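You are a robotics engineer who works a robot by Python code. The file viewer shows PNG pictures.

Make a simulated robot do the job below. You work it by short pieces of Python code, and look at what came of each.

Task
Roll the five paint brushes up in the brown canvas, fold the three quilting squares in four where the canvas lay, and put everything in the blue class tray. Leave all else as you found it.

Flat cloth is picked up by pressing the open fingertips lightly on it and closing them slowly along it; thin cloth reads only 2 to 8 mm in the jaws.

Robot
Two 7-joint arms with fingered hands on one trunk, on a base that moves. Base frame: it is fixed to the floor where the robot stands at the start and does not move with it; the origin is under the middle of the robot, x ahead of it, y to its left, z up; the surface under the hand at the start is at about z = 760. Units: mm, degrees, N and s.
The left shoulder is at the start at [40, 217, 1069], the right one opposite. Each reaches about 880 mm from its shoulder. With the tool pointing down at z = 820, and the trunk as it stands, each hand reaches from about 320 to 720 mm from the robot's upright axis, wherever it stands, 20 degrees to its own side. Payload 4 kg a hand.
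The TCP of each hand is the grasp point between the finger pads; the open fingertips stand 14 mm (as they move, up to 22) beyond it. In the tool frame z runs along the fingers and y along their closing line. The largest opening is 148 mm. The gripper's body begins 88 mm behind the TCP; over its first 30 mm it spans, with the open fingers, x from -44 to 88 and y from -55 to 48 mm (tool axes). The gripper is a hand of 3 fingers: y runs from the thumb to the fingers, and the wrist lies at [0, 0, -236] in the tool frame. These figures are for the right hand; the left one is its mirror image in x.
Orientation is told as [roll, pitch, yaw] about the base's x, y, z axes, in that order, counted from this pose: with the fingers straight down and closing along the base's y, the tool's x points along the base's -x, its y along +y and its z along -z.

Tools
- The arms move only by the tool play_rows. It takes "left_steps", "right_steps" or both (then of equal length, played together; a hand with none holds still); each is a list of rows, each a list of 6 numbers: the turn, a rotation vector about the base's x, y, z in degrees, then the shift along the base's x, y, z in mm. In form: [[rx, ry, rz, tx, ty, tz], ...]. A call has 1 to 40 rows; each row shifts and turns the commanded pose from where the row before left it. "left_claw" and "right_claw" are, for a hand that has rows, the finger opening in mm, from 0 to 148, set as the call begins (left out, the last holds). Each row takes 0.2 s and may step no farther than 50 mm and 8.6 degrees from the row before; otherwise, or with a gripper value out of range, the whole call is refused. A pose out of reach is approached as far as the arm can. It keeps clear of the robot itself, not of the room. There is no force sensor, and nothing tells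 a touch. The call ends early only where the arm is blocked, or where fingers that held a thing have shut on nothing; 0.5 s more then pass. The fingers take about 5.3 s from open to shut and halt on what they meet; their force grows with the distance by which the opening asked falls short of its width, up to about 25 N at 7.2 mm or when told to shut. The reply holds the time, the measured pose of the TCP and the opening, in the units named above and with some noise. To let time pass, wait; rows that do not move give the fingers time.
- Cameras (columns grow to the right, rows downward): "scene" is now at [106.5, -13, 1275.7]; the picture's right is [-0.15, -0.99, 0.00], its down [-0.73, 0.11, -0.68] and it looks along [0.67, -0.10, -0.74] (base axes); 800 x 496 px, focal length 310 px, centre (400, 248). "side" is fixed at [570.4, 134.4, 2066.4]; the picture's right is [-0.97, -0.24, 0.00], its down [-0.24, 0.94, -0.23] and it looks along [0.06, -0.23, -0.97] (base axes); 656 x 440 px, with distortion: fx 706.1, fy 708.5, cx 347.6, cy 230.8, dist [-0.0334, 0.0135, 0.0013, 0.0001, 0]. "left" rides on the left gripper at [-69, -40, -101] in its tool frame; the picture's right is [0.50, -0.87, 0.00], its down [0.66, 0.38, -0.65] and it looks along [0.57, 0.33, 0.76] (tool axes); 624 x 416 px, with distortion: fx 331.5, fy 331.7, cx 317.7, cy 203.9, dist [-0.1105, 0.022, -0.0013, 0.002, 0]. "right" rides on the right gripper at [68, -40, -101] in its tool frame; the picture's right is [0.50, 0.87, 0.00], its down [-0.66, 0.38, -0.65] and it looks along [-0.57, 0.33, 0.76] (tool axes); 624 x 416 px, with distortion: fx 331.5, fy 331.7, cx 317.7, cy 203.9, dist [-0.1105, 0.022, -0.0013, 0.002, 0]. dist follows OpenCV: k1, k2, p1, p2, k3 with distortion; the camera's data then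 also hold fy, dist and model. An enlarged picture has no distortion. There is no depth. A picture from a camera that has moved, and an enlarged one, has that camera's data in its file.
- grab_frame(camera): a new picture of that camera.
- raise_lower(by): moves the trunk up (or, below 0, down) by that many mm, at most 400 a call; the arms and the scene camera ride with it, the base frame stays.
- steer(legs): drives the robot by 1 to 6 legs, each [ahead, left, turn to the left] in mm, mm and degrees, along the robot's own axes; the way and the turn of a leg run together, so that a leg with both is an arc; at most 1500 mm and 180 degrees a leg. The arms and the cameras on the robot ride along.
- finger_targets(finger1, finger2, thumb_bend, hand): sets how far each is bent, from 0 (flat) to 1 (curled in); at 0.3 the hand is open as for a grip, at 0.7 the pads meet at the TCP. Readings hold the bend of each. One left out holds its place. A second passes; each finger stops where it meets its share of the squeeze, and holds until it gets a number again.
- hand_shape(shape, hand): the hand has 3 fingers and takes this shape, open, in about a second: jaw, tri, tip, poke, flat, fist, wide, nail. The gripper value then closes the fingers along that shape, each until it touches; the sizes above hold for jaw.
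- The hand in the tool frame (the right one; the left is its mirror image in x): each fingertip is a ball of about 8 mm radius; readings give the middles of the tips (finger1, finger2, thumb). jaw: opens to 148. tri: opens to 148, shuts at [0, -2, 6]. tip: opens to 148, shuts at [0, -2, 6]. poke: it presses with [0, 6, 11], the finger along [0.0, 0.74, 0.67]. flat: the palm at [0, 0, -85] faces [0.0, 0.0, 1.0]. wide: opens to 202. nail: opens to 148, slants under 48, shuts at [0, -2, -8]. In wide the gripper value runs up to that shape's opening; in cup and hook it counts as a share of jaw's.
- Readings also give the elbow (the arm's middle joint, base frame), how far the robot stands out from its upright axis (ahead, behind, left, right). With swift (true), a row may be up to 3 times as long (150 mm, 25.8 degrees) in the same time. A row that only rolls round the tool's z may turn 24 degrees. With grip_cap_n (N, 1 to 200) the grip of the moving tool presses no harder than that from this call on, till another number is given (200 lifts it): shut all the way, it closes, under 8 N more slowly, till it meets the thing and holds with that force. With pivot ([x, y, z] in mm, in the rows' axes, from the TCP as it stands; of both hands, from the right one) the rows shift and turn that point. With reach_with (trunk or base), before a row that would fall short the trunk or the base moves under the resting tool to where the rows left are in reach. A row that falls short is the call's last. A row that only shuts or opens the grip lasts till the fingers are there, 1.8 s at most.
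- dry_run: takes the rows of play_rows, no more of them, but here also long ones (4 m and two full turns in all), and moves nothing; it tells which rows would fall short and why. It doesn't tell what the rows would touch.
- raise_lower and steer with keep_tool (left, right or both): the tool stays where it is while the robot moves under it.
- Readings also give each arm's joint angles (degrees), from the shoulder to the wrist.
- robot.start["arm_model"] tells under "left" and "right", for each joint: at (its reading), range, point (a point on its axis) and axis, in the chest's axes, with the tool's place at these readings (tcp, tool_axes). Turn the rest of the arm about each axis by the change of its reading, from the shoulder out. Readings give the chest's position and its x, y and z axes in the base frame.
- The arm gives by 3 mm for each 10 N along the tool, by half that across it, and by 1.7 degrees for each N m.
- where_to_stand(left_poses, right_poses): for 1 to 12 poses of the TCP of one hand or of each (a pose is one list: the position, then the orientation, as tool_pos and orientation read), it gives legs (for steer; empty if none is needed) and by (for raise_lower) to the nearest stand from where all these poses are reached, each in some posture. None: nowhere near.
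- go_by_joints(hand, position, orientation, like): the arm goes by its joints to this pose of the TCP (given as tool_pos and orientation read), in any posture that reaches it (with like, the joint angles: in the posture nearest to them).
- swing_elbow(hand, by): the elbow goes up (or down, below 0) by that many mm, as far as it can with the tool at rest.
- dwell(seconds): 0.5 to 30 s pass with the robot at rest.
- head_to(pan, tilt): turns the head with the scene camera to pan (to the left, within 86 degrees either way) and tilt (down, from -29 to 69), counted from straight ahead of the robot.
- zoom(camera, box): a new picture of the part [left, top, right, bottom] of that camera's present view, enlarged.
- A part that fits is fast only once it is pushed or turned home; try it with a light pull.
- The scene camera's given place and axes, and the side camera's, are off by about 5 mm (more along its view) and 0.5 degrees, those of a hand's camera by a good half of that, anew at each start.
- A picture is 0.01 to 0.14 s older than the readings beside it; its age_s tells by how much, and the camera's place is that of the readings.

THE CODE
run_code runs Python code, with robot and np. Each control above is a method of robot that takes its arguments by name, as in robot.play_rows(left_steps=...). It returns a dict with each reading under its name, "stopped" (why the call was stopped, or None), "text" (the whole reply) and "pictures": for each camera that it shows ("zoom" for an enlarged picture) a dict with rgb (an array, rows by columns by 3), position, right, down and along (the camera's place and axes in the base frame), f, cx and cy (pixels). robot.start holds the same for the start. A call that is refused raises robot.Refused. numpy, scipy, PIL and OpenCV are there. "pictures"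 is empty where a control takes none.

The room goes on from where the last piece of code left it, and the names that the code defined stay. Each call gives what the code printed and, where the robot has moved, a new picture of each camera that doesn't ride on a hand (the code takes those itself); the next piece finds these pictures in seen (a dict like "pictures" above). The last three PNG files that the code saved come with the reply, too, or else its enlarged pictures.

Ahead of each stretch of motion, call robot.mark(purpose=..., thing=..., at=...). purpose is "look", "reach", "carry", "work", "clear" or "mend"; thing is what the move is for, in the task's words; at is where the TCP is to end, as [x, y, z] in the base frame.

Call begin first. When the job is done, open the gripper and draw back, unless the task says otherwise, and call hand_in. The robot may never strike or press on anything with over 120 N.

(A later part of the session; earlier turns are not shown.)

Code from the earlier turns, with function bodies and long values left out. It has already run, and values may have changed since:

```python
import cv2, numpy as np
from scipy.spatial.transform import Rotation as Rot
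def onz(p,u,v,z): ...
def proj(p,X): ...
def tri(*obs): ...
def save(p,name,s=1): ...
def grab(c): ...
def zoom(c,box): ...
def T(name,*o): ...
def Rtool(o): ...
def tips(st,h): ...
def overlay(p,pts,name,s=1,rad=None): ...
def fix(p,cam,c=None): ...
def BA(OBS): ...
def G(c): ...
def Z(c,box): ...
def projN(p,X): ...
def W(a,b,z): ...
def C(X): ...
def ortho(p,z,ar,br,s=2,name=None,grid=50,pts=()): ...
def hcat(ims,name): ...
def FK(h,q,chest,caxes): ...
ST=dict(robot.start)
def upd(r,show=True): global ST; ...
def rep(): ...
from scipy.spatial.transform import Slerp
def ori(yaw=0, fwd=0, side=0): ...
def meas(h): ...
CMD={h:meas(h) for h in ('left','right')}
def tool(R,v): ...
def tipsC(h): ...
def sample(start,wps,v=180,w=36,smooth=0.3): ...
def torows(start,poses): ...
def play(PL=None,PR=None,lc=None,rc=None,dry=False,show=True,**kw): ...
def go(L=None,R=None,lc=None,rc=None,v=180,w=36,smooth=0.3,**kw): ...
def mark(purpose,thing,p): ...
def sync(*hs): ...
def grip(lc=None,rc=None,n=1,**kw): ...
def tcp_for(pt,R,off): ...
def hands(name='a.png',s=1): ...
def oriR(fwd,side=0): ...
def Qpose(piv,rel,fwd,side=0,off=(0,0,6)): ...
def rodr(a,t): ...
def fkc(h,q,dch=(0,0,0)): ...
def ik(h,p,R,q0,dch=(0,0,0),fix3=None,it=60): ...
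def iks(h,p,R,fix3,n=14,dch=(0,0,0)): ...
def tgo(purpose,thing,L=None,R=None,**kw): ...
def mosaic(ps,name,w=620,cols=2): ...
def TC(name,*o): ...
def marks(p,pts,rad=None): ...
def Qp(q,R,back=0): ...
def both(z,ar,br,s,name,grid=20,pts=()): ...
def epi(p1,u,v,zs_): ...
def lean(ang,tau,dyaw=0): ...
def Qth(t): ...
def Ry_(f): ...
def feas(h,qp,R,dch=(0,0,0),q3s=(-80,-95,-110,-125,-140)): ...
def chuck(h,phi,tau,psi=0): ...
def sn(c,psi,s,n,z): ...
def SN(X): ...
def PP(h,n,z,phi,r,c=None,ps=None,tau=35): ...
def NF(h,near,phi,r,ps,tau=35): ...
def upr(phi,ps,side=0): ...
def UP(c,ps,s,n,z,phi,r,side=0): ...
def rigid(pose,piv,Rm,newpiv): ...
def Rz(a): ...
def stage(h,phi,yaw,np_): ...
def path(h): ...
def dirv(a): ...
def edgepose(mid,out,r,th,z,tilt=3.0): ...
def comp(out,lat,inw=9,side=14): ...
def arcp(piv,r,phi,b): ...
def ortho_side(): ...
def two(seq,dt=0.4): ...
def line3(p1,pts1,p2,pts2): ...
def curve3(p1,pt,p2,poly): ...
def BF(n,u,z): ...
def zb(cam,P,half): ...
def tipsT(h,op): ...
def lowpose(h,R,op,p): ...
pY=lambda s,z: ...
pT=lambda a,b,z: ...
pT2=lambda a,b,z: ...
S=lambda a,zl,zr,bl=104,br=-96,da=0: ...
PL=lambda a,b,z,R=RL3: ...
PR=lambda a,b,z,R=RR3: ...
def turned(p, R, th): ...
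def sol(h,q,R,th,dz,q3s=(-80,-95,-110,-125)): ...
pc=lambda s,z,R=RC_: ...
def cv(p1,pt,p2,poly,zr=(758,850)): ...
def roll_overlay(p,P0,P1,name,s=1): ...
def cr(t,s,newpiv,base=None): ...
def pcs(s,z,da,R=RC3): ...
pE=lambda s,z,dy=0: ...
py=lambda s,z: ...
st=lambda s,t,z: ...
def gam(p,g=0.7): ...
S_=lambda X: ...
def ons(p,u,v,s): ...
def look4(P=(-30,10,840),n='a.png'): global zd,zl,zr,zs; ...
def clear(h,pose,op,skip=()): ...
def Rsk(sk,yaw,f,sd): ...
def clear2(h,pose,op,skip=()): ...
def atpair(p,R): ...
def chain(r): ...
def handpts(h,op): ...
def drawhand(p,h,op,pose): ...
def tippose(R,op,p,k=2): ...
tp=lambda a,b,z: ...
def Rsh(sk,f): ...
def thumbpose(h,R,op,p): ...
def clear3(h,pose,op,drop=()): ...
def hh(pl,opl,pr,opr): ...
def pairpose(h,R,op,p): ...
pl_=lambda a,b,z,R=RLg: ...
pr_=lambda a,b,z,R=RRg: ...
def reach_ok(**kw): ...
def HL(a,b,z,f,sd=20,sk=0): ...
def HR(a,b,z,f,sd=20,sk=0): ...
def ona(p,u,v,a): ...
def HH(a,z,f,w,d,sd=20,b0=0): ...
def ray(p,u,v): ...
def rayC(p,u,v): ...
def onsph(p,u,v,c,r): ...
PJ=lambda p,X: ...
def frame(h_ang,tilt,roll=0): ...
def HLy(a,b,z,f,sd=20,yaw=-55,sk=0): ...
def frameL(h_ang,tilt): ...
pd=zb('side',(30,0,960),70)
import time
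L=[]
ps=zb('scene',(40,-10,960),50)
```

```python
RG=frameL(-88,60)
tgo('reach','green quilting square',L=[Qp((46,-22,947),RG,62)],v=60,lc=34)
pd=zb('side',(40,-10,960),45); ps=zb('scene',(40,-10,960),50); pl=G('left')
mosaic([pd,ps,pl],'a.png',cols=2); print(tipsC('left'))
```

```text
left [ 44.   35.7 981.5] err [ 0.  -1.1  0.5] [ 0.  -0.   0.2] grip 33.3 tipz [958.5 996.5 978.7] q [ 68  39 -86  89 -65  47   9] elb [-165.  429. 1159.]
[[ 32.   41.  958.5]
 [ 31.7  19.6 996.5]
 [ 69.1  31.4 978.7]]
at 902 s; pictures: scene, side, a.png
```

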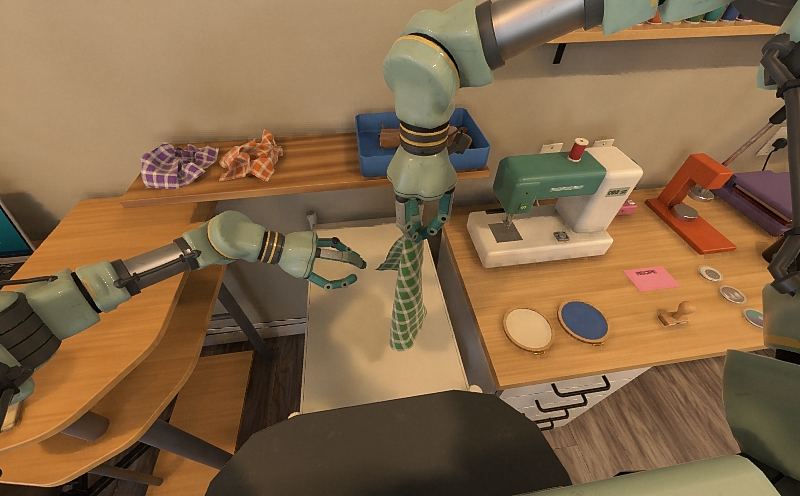

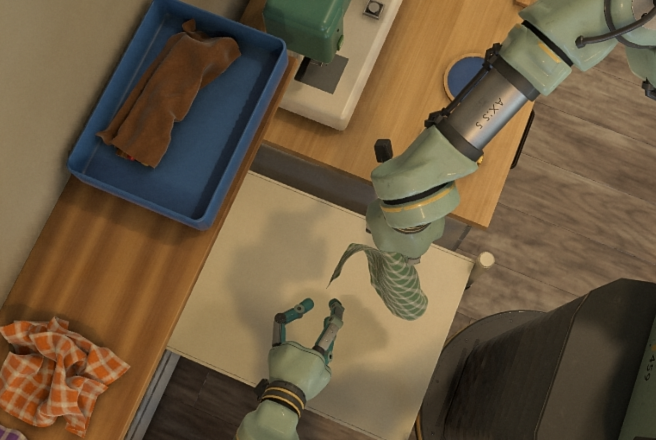

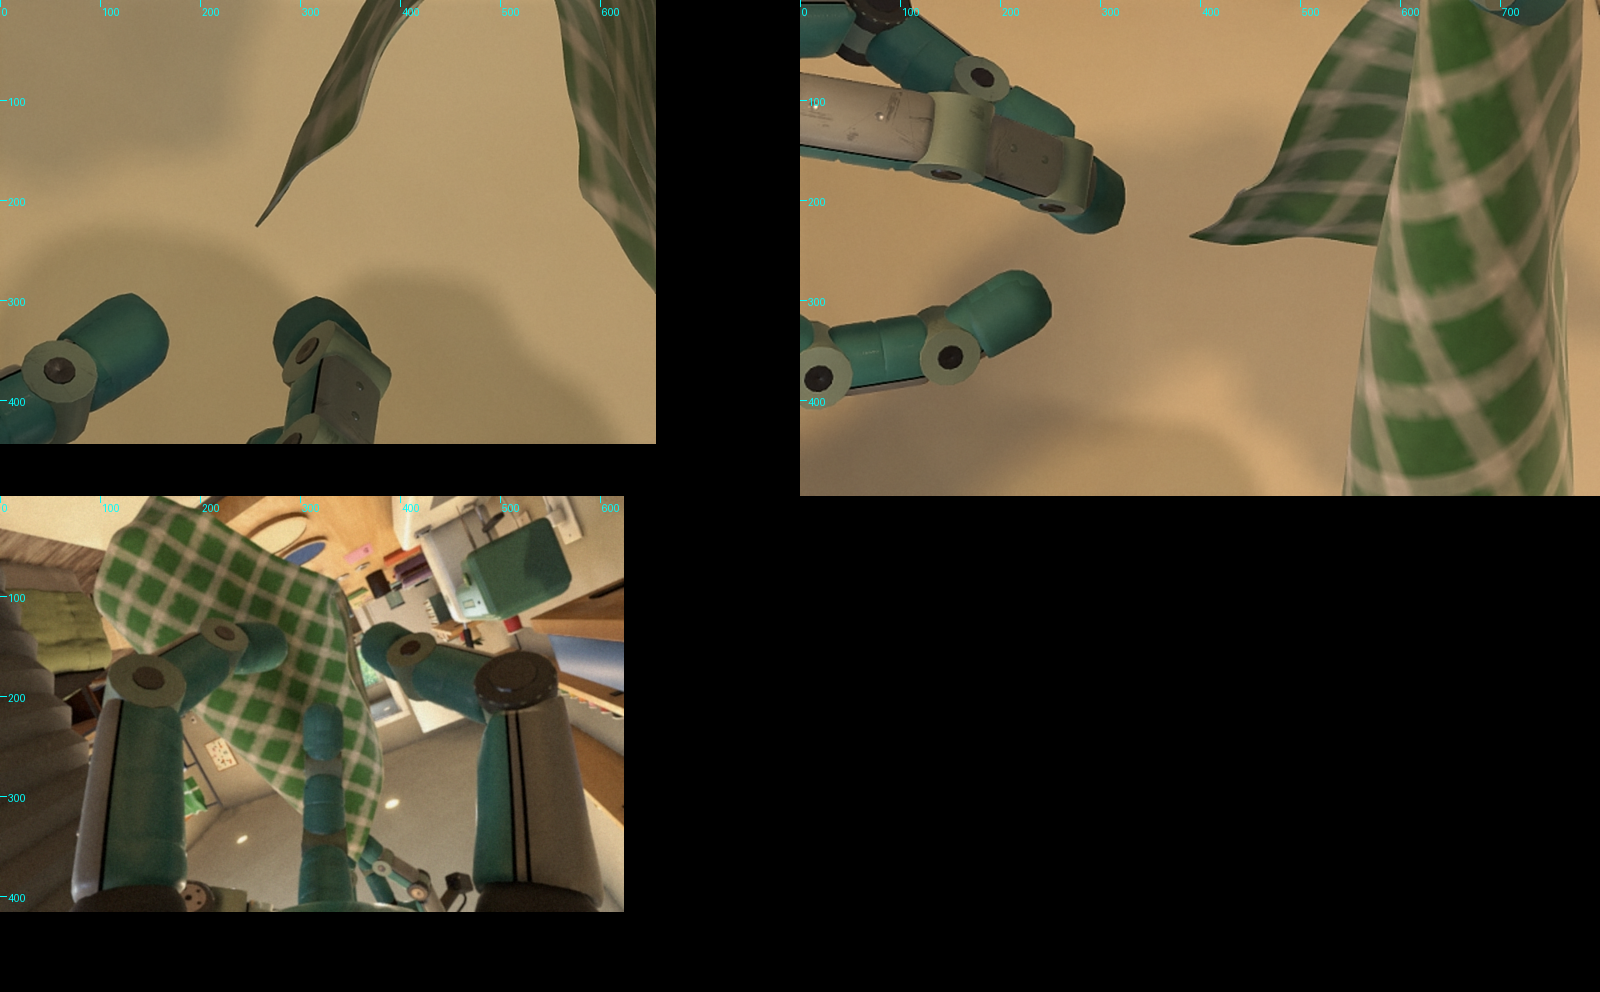

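```python
K=TC('corner',(ps,389,237),(pd,256,227))
TC('thumb',(ps,240,120),(pd,133,327)); TC('upf',(ps,290,197),(pd,320,337)); print(tipsC('left'))
for t in tipsC('left'): print(PJ(ps,t),PJ(pd,t))
ups=[(389,237),(425,218),(440,193),(470,180),(485,140),(515,75),(550,25),(575,0)]
los=[(389,237),(440,245),(510,238),(575,245)]
for p in [(300,170),(355,128),(380,60),(420,0)]: print('up',cv(pd,p,ps,ups,(900,1100)))
for p in [(290,165),(305,130),(335,65),(370,0)]: print('lo',cv(pd,p,ps,los,(850,1000)))
```

```text
corner [ 57.1  -5.4 944.6] [0.0, 0.0]
thumb [ 68.6  30.1 985.7] [0.5, 0.5]
upf [ 30.9  17.9 997.1] [0.4, 0.4]
[[ 32.   41.  958.5]
 [ 31.7  19.6 996.5]
 [ 69.1  31.4 978.7]]
[216. 296.] [275. 460.]
[285. 196.] [312. 345.]
[240. 136.] [130. 339.]
up (np.float64(0.2), array([ 51.5, -18.1, 963.5]))
up (np.float64(0.2), array([ 42.7, -28.1, 983.2]))
up (np.float64(0.1), array([  40.9,  -38. , 1016.5]))
up (np.float64(0.1), array([  36.1,  -47.9, 1043.2]))
lo (np.float64(0.2), array([ 56. , -21.6, 940.2]))
lo (np.float64(0.1), array([ 56.1, -30.2, 940. ]))
lo (np.float64(0.1), array([ 55.9, -46.6, 937.5]))
lo (np.float64(24.1), array([ 54.5, -63.1, 938.2]))
at 902 s; pictures: none, as the robot has not moved
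```

```python
tgo('reach','green quilting square',L=[Qp((44,-28,955),RG)],v=60,lc=42)
pd=zb('side',(40,-10,960),45); ps=zb('scene',(40,-10,960),50); pl=G('left')
mosaic([pd,ps,pl],'a.png',cols=2); print(tipsC('left'))
```

```text
left [ 44.7 -23.8 958.6] err [ 0.9 -1.   0.6] [-0.  -0.   0.1] grip 41.0 tipz [934.2 976.9 955.5] q [ 67  31 -88  86 -67  41  15] elb [-144.  387. 1142.]
[[ 30.3 -17.3 934.2]
 [ 31.4 -41.6 976.9]
 [ 73.6 -28.8 955.5]]
at 904 s; pictures: scene, side, a.png
```

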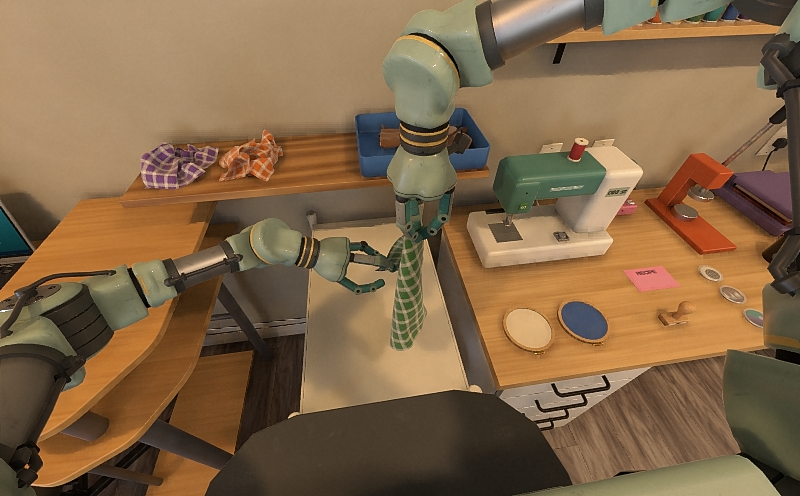

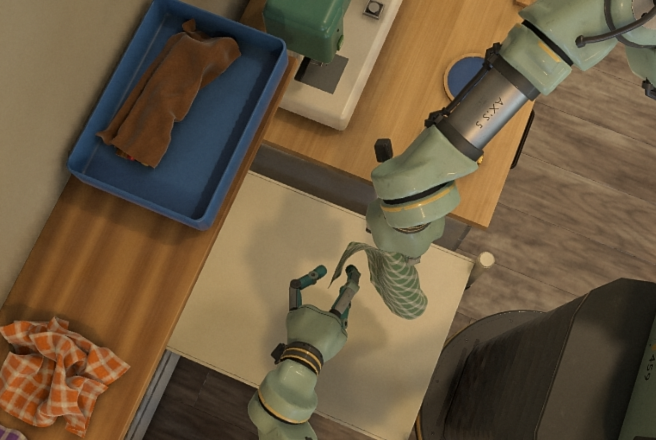

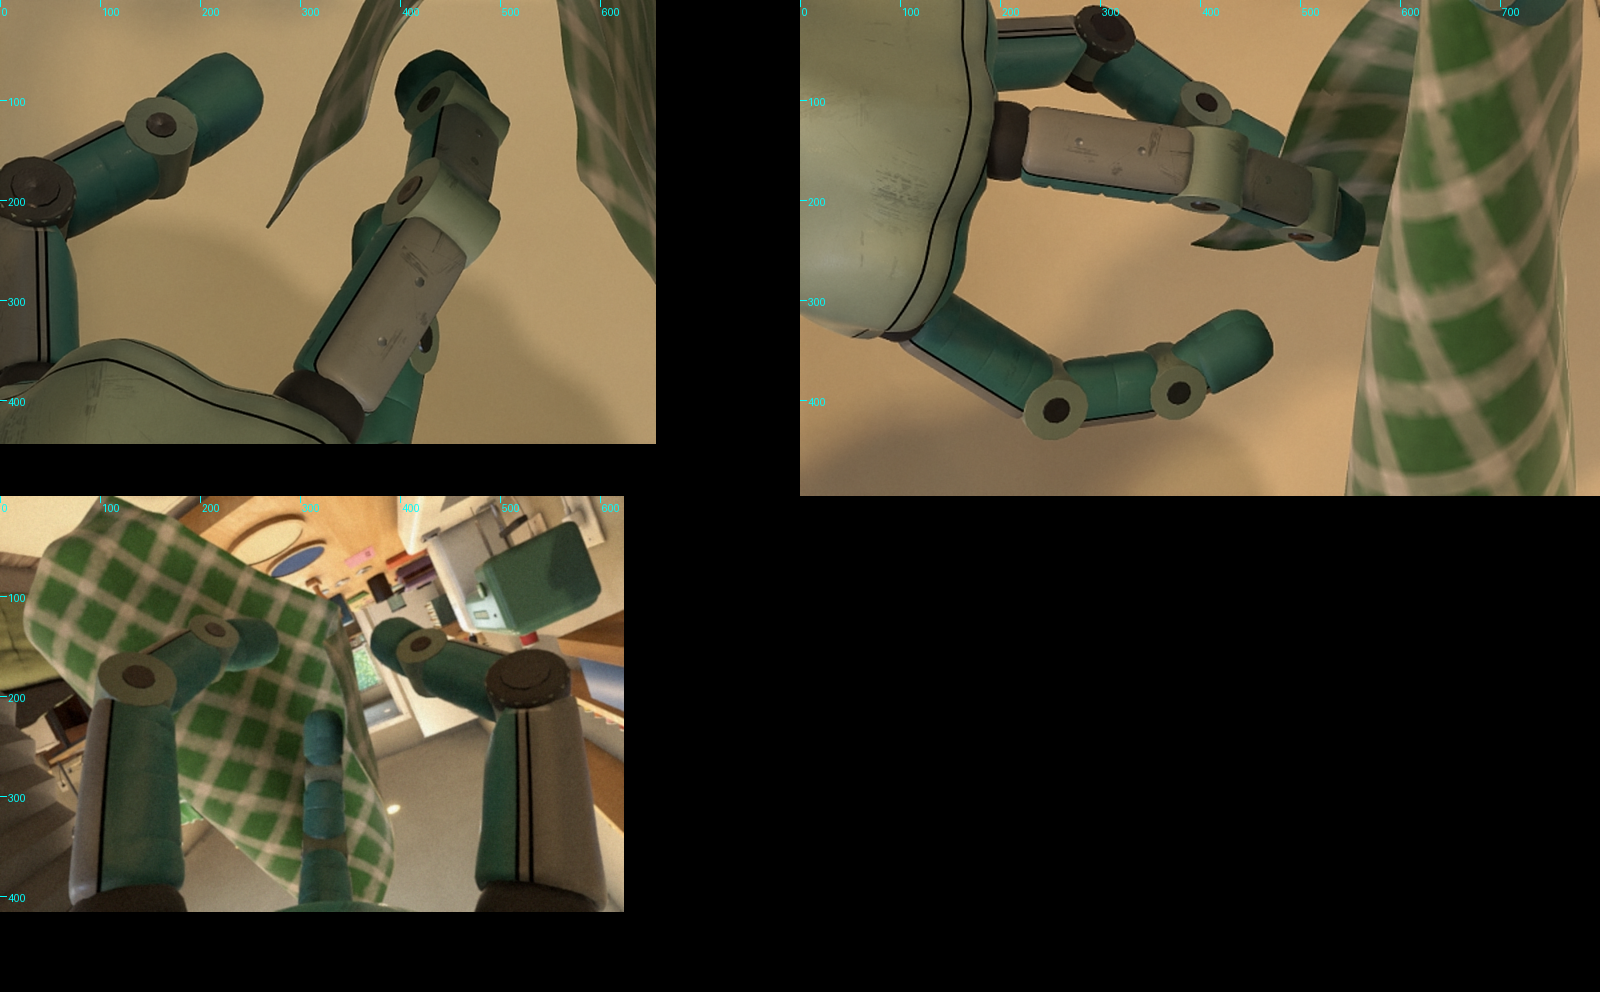

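```python
tgo('reach','green quilting square',L=[Qp((49,-28.5,955),RG)+(4,),('wait',0.6)],lc=0,grip_cap_n=8)
pd=zb('side',(40,-10,960),45); ps=zb('scene',(40,-10,960),50); pl=G('left')
mosaic([pd,ps,pl],'a.png',cols=2); print(tipsC('left'),ST['left_fingertips'])
```

```text
left [ 49.7 -24.6 958.4] err [ 0.8 -1.3  0.4] [-0.  -0.   0.1] grip 0.0 tipz [949.7 959.2 954.4] q [ 67  31 -87  85 -67  42  14] elb [-143.  383. 1141.]
[[ 44.2 -27.7 949.7]
 [ 45.  -34.4 959.2]
 [ 57.9 -31.3 954.4]] [[-6.1, 5.6, 6.8], [5.5, 5.0, 7.9], [0.0, -8.0, 8.0]]
at 908 s; pictures: scene, side, a.png
```

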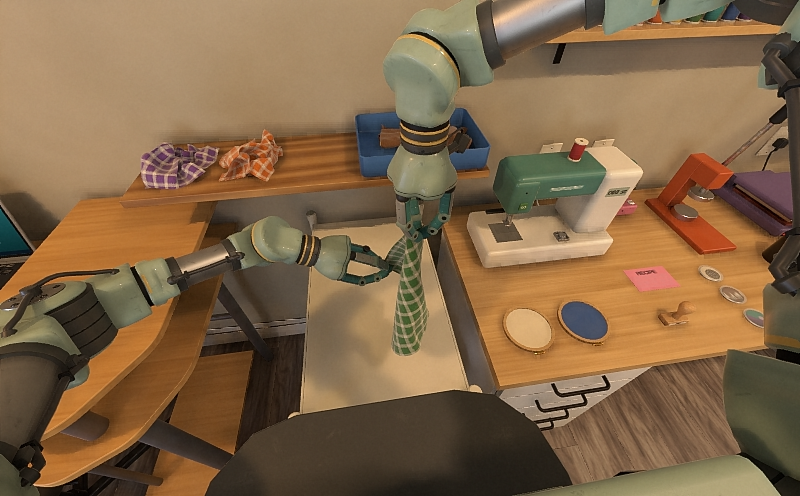

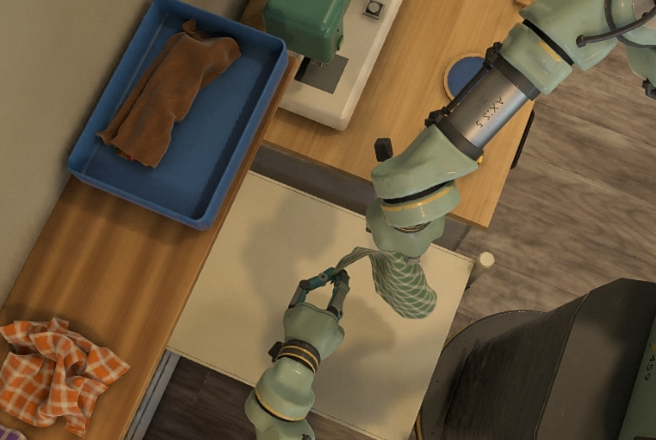

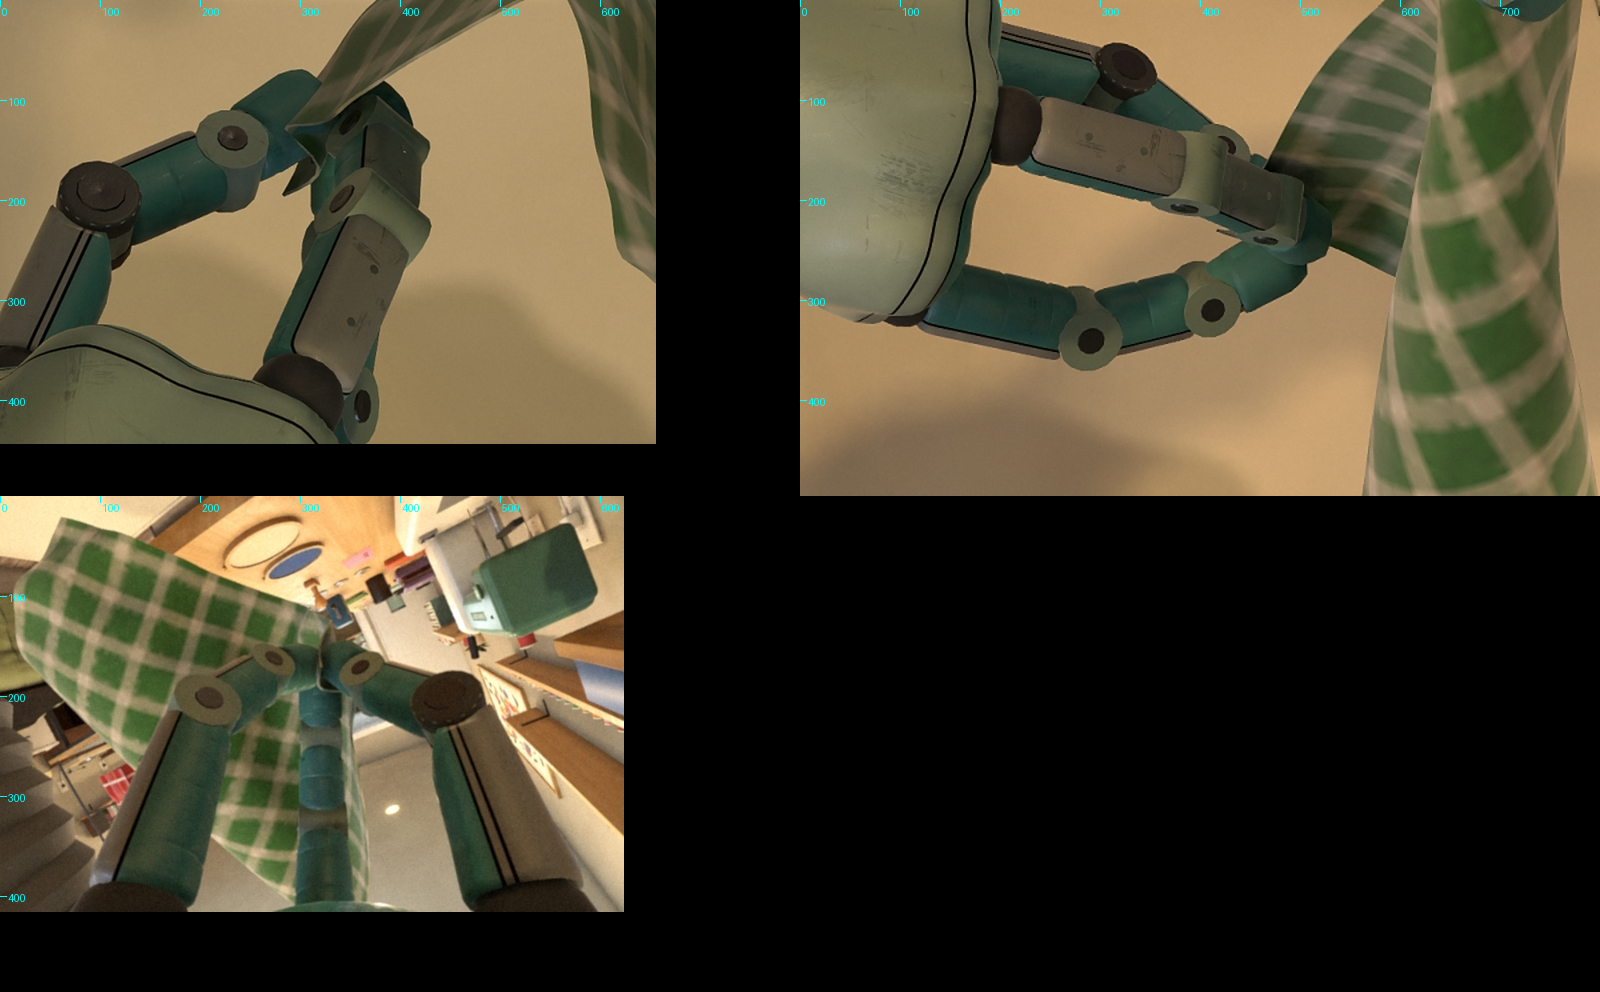

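```python
def pinchpt(h,P=None):
    p,R=CMD[h] if P is None else P; return p+tool(R,(0,0,6))
def level(tL,tR,n=8,T=3.5,lift=0):
    l0,r0=pinchpt('left'),pinchpt('right'); l1,r1=pinchpt('left',tL),pinchpt('right',tR)
    v0,v1=l0-r0,l1-r1; L0,L1=np.linalg.norm(v0),np.linalg.norm(v1); u0,u1=v0/L0,v1/L1; om=np.arccos(np.clip(u0@u1,-1,1))
    sL=Slerp([0,1],Rot.concatenate([CMD['left'][1],tL[1]])); sR=Slerp([0,1],Rot.concatenate([CMD['right'][1],tR[1]]))
    seq=[]
    for t in np.linspace(0,1,n+1)[1:]:
        u=(np.sin((1-t)*om)*u0+np.sin(t*om)*u1)/np.sin(om); v=u*(L0+(L1-L0)*t)
        r=r0+(r1-r0)*t+np.array([0,0,lift*np.sin(np.pi*t)])
        seq.append((Qp(r+v,sL(t)),Qp(r,sR(t)),T/n))
    return seq
tL,tR,_=HH(-55,1060,6,190,1)
seq=level(tL,tR,lift=10)
for s in seq: print(pinchpt('left',s[0]).round(),pinchpt('right',s[1]).round(),hh(s[0],0,s[1],0))
tgo('work','green quilting square',**two(seq),smooth=0.8,grip_cap_n=7)
ps=zb('scene',(-55,0,960),130); pd=zb('side',(-55,0,1000),110); mosaic([ps,pd],'a.png'); hands('b.png')
```

```text
[ 41.  -1. 961.] [ -29.  -82. 1123.] 131
[ 31.  25. 970.] [ -32.  -84. 1118.] 135
[ 19.  48. 982.] [ -36.  -86. 1112.] 137
[  6.  67. 996.] [ -40.  -88. 1104.] 139
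[  -8.   82. 1011.] [ -44.  -89. 1095.] 139
[ -23.   92. 1027.] [ -48.  -91. 1084.] 139
[ -39.   98. 1043.] [ -51.  -93. 1072.] 136
[ -55.   98. 1060.] [ -55.  -95. 1060.] 133
left [ -54.3   99.6 1066.7] err [ 1.3 -0.4  1.1] [-0.  -0.2 -0. ] grip 0.0 tipz [1057.7 1060.  1059.9] q [ 111   40 -114  124 -101   61   62] elb [-165.  437. 1367.]
right [ -54.   -97.7 1065.7] err [ 1.6 -0.7  0.1] [-0.1 -0.2  0.1] grip 0.0 tipz [1056.2 1059.3 1058.8] q [ 119   39 -125  126  -96   51   65] elb [-163. -421. 1402.]
at 915 s; pictures: scene, side, a.png, b.png
```

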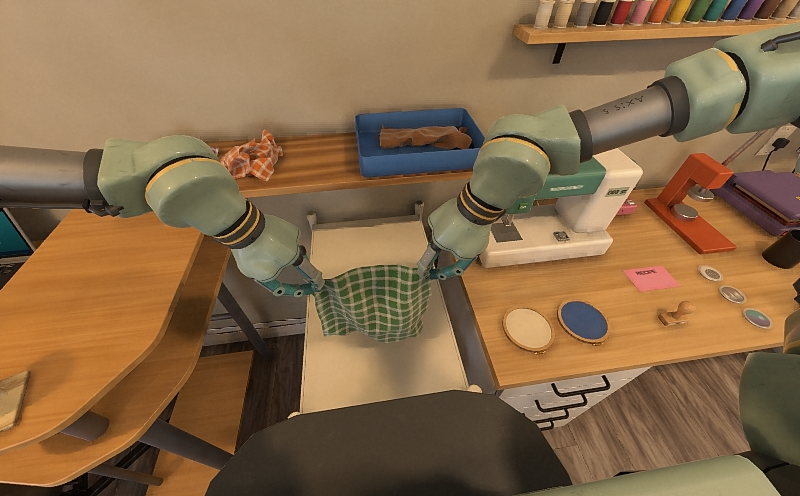

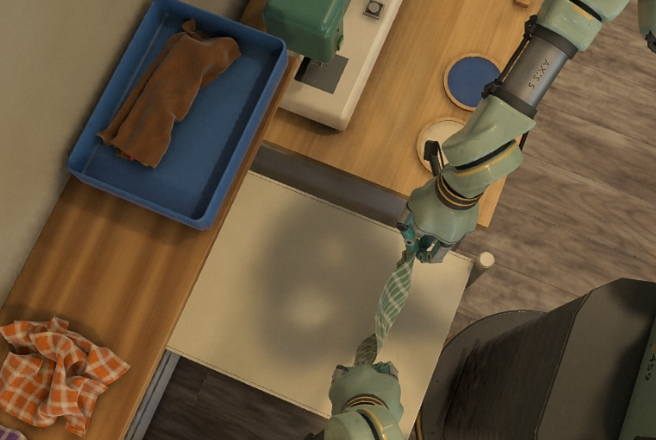

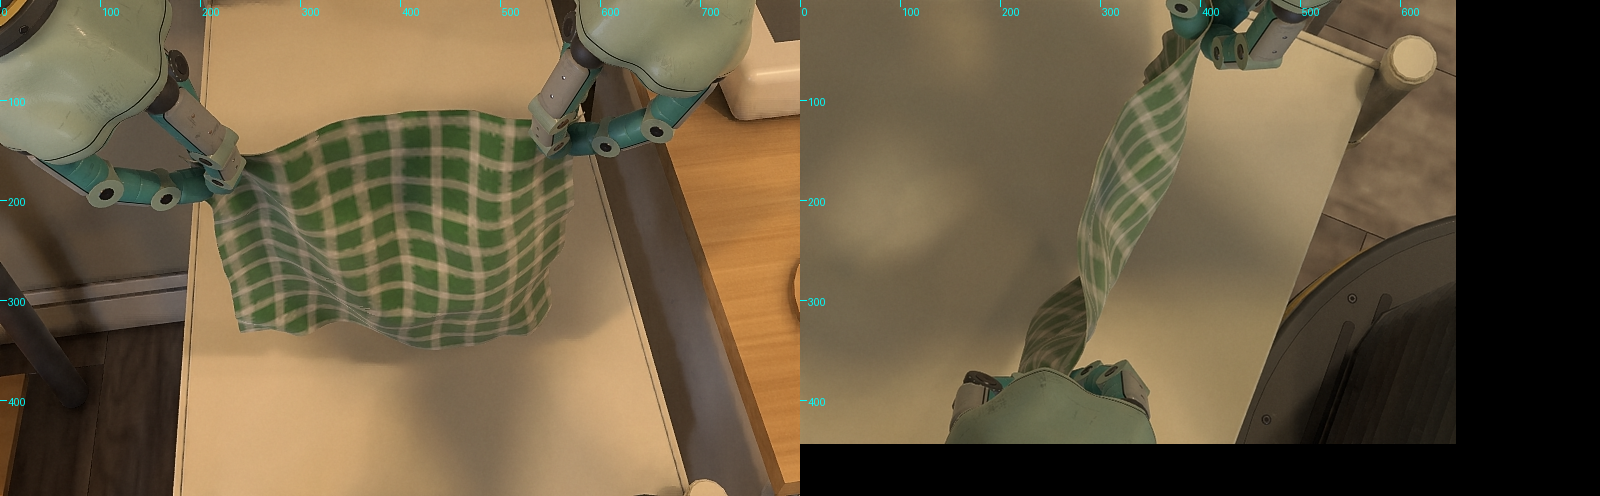

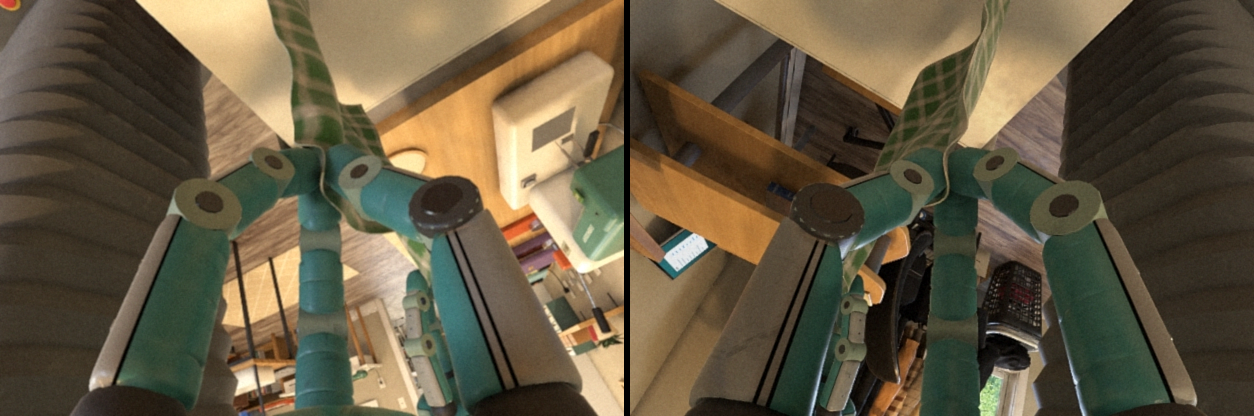

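```python
w=199
seq=[HH(-66,1012,6,w,0.7),HH(-52,982,8,w,0.4),HH(-10,945,11,w,0.5),HH(45,900,15,w,0.6),HH(105,855,19,w,0.6),HH(160,822,22,w,0.6),HH(178,812,22,w,0.3)]
tgo('work','green quilting square',**two(seq),smooth=0.5,grip_cap_n=7)
ps=zb('scene',(60,0,780),100); pd=zb('side',(60,0,780),120); mosaic([ps,pd],'a.png'); hands('b.png')
```

```text
left [176.6 104.5 818.8] err [ 0.7 -0.   1.6] [-0.1  0.3 -0.1] grip 0.0 tipz [808.8 811.1 814. ] q [  75   20 -113   61  -96   34   28] elb [-107.  324. 1171.]
right [ 177.6 -101.9  817.5] err [ 1.7 -0.3  0.3] [-0.1  0.  -0.1] grip 0.0 tipz [807.8 809.6 812.9] q [  79   22 -121   64  -92   28   33] elb [ -94. -319. 1187.]
at 920 s; pictures: scene, side, a.png, b.png
```

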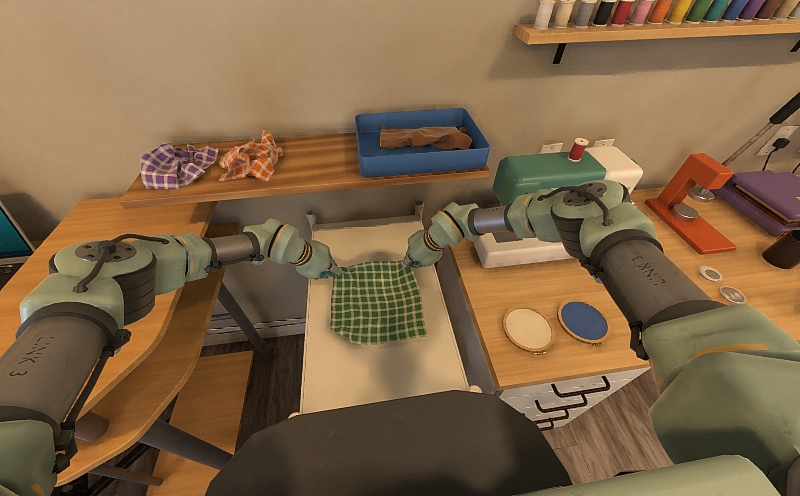

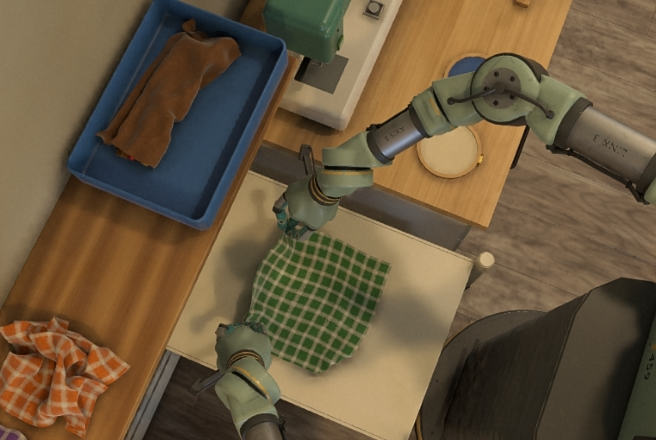

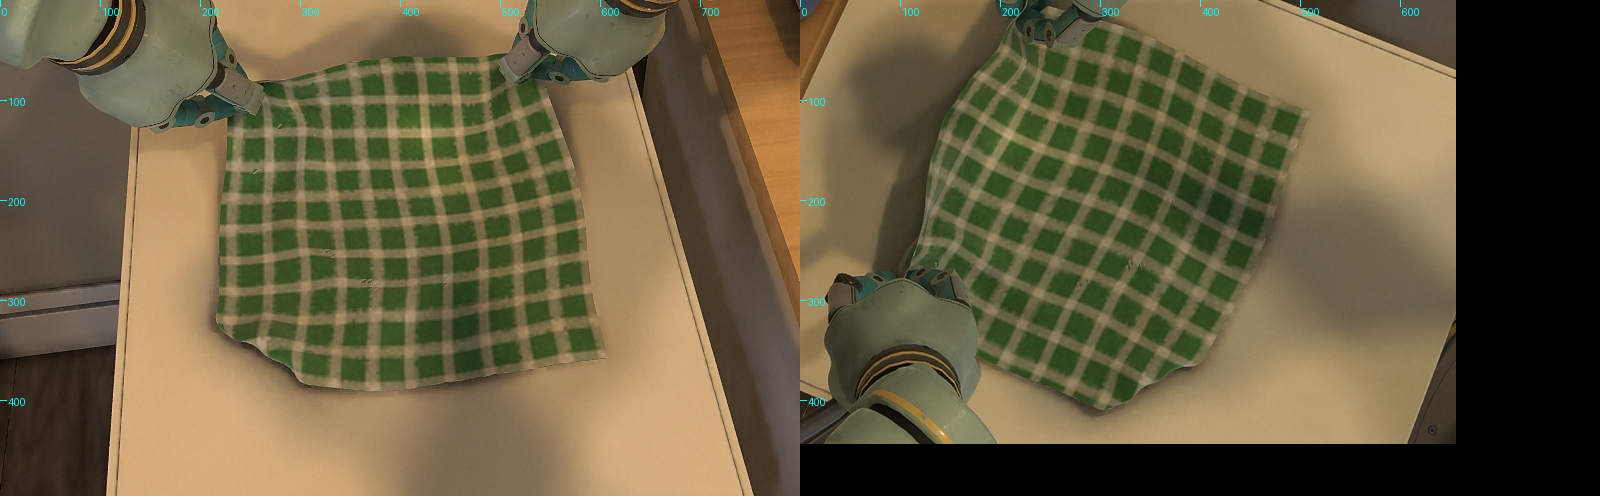

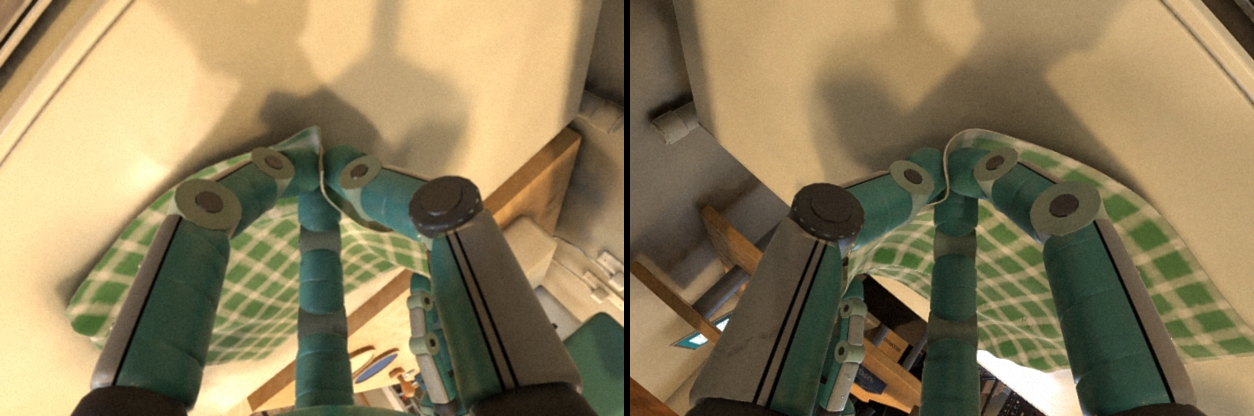

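```python
seq=[HH(215,810,27,w,0.6),HH(250,806,32,w,0.6)]
print(clear3('left',seq[-1][0],0),clear3('right',seq[-1][1],0))
tgo('mend','green quilting square',**two(seq),smooth=0.4,grip_cap_n=7)
ps=zb('scene',(110,0,780),100); pd=zb('side',(110,0,780),120); mosaic([ps,pd],'a.png'); hands('b.png')
```

```text
(52, 'shelf', [0, -45, -200]) (52, 'shelf', [0, -45, -200])
left [248.1 103.9 812.7] err [ 1.1 -0.7  1.9] [-0.1  0.  -0.1] grip 0.0 tipz [802.5 804.6 809.5] q [  68   12 -103   38  -87   30    6] elb [-109.  271. 1131.]
right [ 248.6 -102.   811.4] err [ 1.6 -0.4  0.6] [-0.1  0.1 -0.2] grip 0.0 tipz [802.2 802.8 808.5] q [  71   15 -110   42  -84   26   12] elb [ -98. -276. 1142.]
at 923 s; pictures: scene, side, a.png, b.png
```

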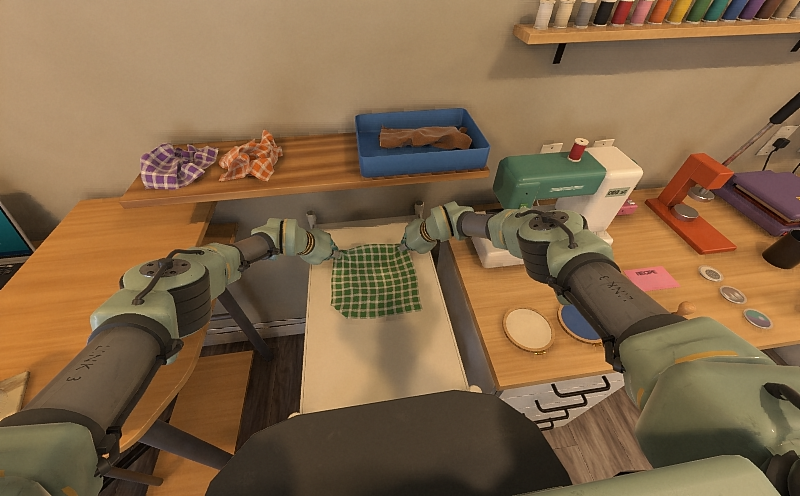

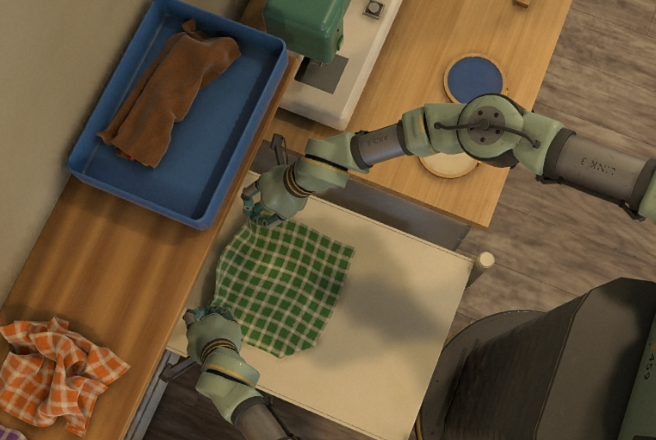

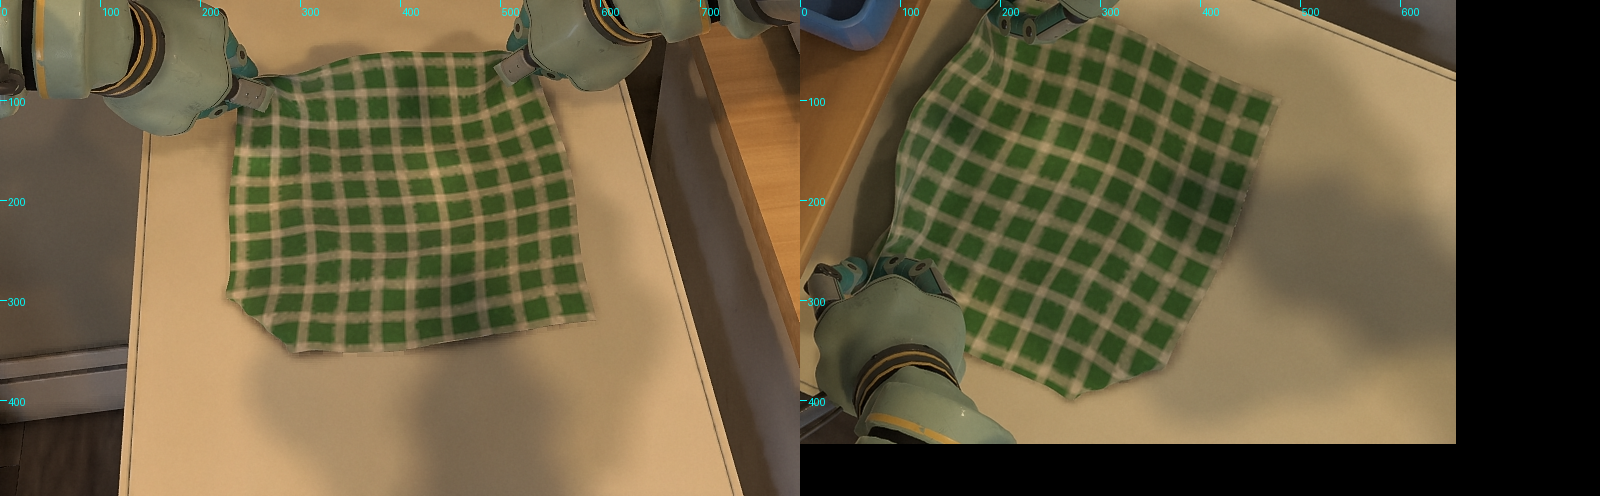

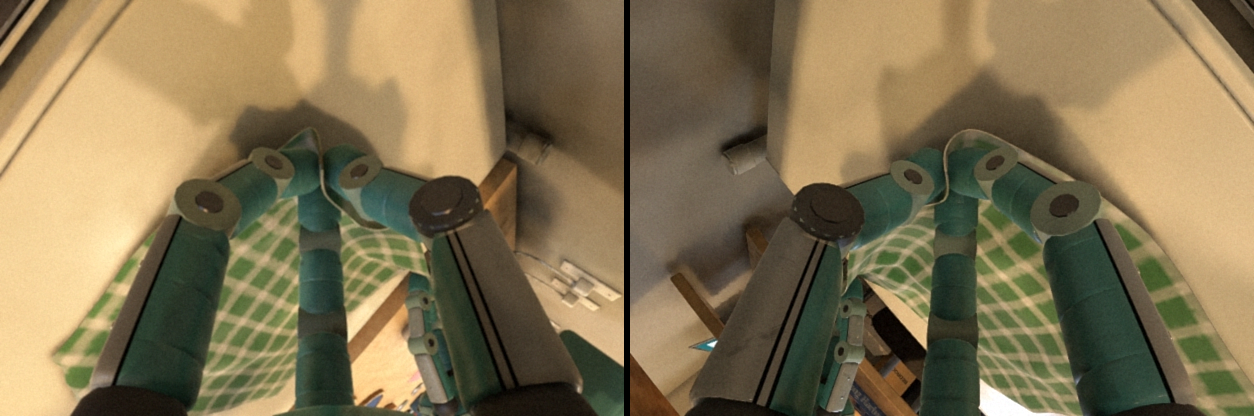

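```python
w=201
seq=[HH(195,835,25,w,0.5),HH(125,895,16,w,0.6),HH(70,965,8,w,0.6),HH(45,1012,2,w,0.5)]
print([clear3('left',s[0],0) for s in seq],[clear3('right',s[1],0) for s in seq])
tgo('mend','green quilting square',**two(seq),smooth=0.6,grip_cap_n=7)
ps=zb('scene',(45,0,900),120); pd=zb('side',(45,0,900),110); mosaic([ps,pd],'a.png'); hands('b.png')
```

```text
[(62, 'shelf', [0, -45, -170]), (74, 'shelf', [-78, -46, -113]), (104, 'shelf', [-78, -46, -113]), (126, 'shelf', [-78, -46, -113])] [(62, 'shelf', [0, -45, -170]), (74, 'shelf', [78, -46, -113]), (104, 'shelf', [78, -46, -113]), (126, 'front', [78, -46, -113])]
left [  46.2  105.6 1018.4] err [1.4 0.1 0.8] [-0.  0.  0.] grip 0.0 tipz [1009.7 1012.1 1011.2] q [ 103   32 -115   96  -87   62   37] elb [-129.  398. 1330.]
right [  46.1 -102.5 1017.8] err [1.3 0.  0.2] [ 0.1  0.1 -0.1] grip 0.0 tipz [1009.5 1011.9 1010.3] q [ 107   34 -122   98  -82   56   38] elb [-123. -390. 1350.]
at 928 s; pictures: scene, side, a.png, b.png
```

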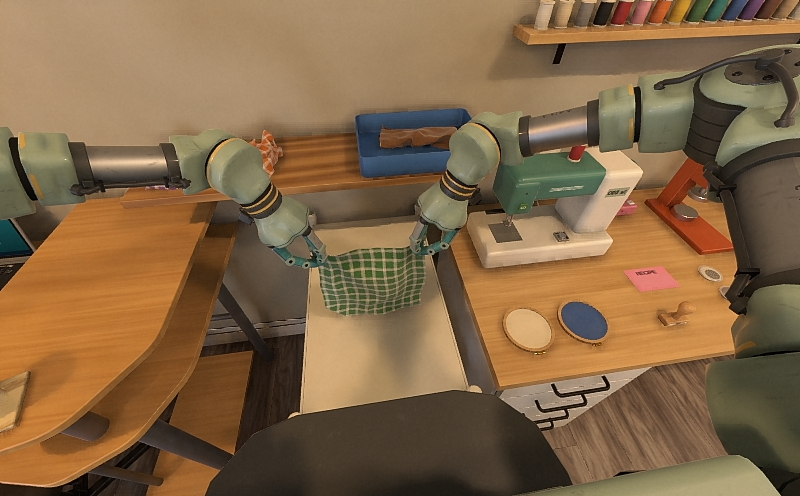

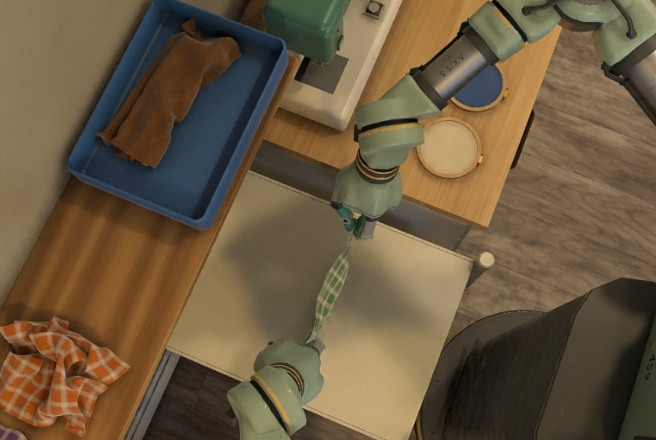

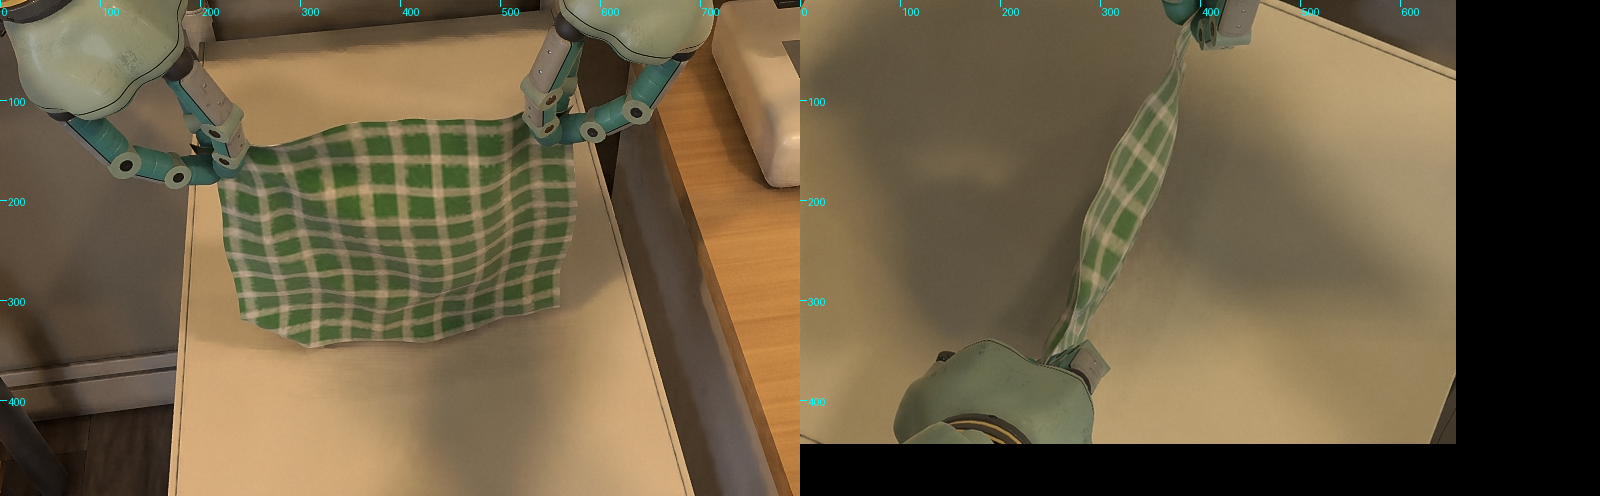

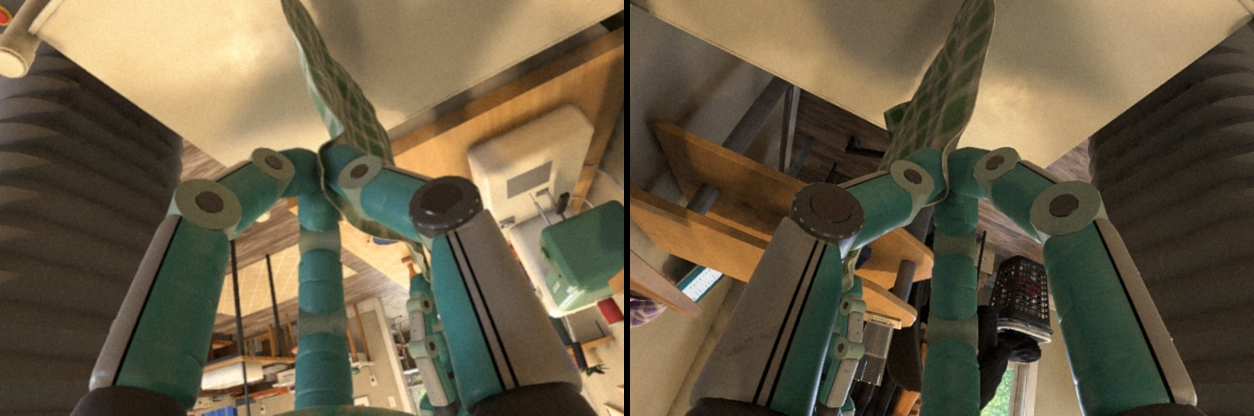

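```python
p1=Z('right',[225,80,315,140]); p2=zb('scene',(45,90,800),40); p3=zb('side',(45,90,800),40); p4=Z('left',[230,0,410,120])
mosaic([p1,p2,p3,p4],'a.png')
```

```text
at 928 s; pictures: a.png
```

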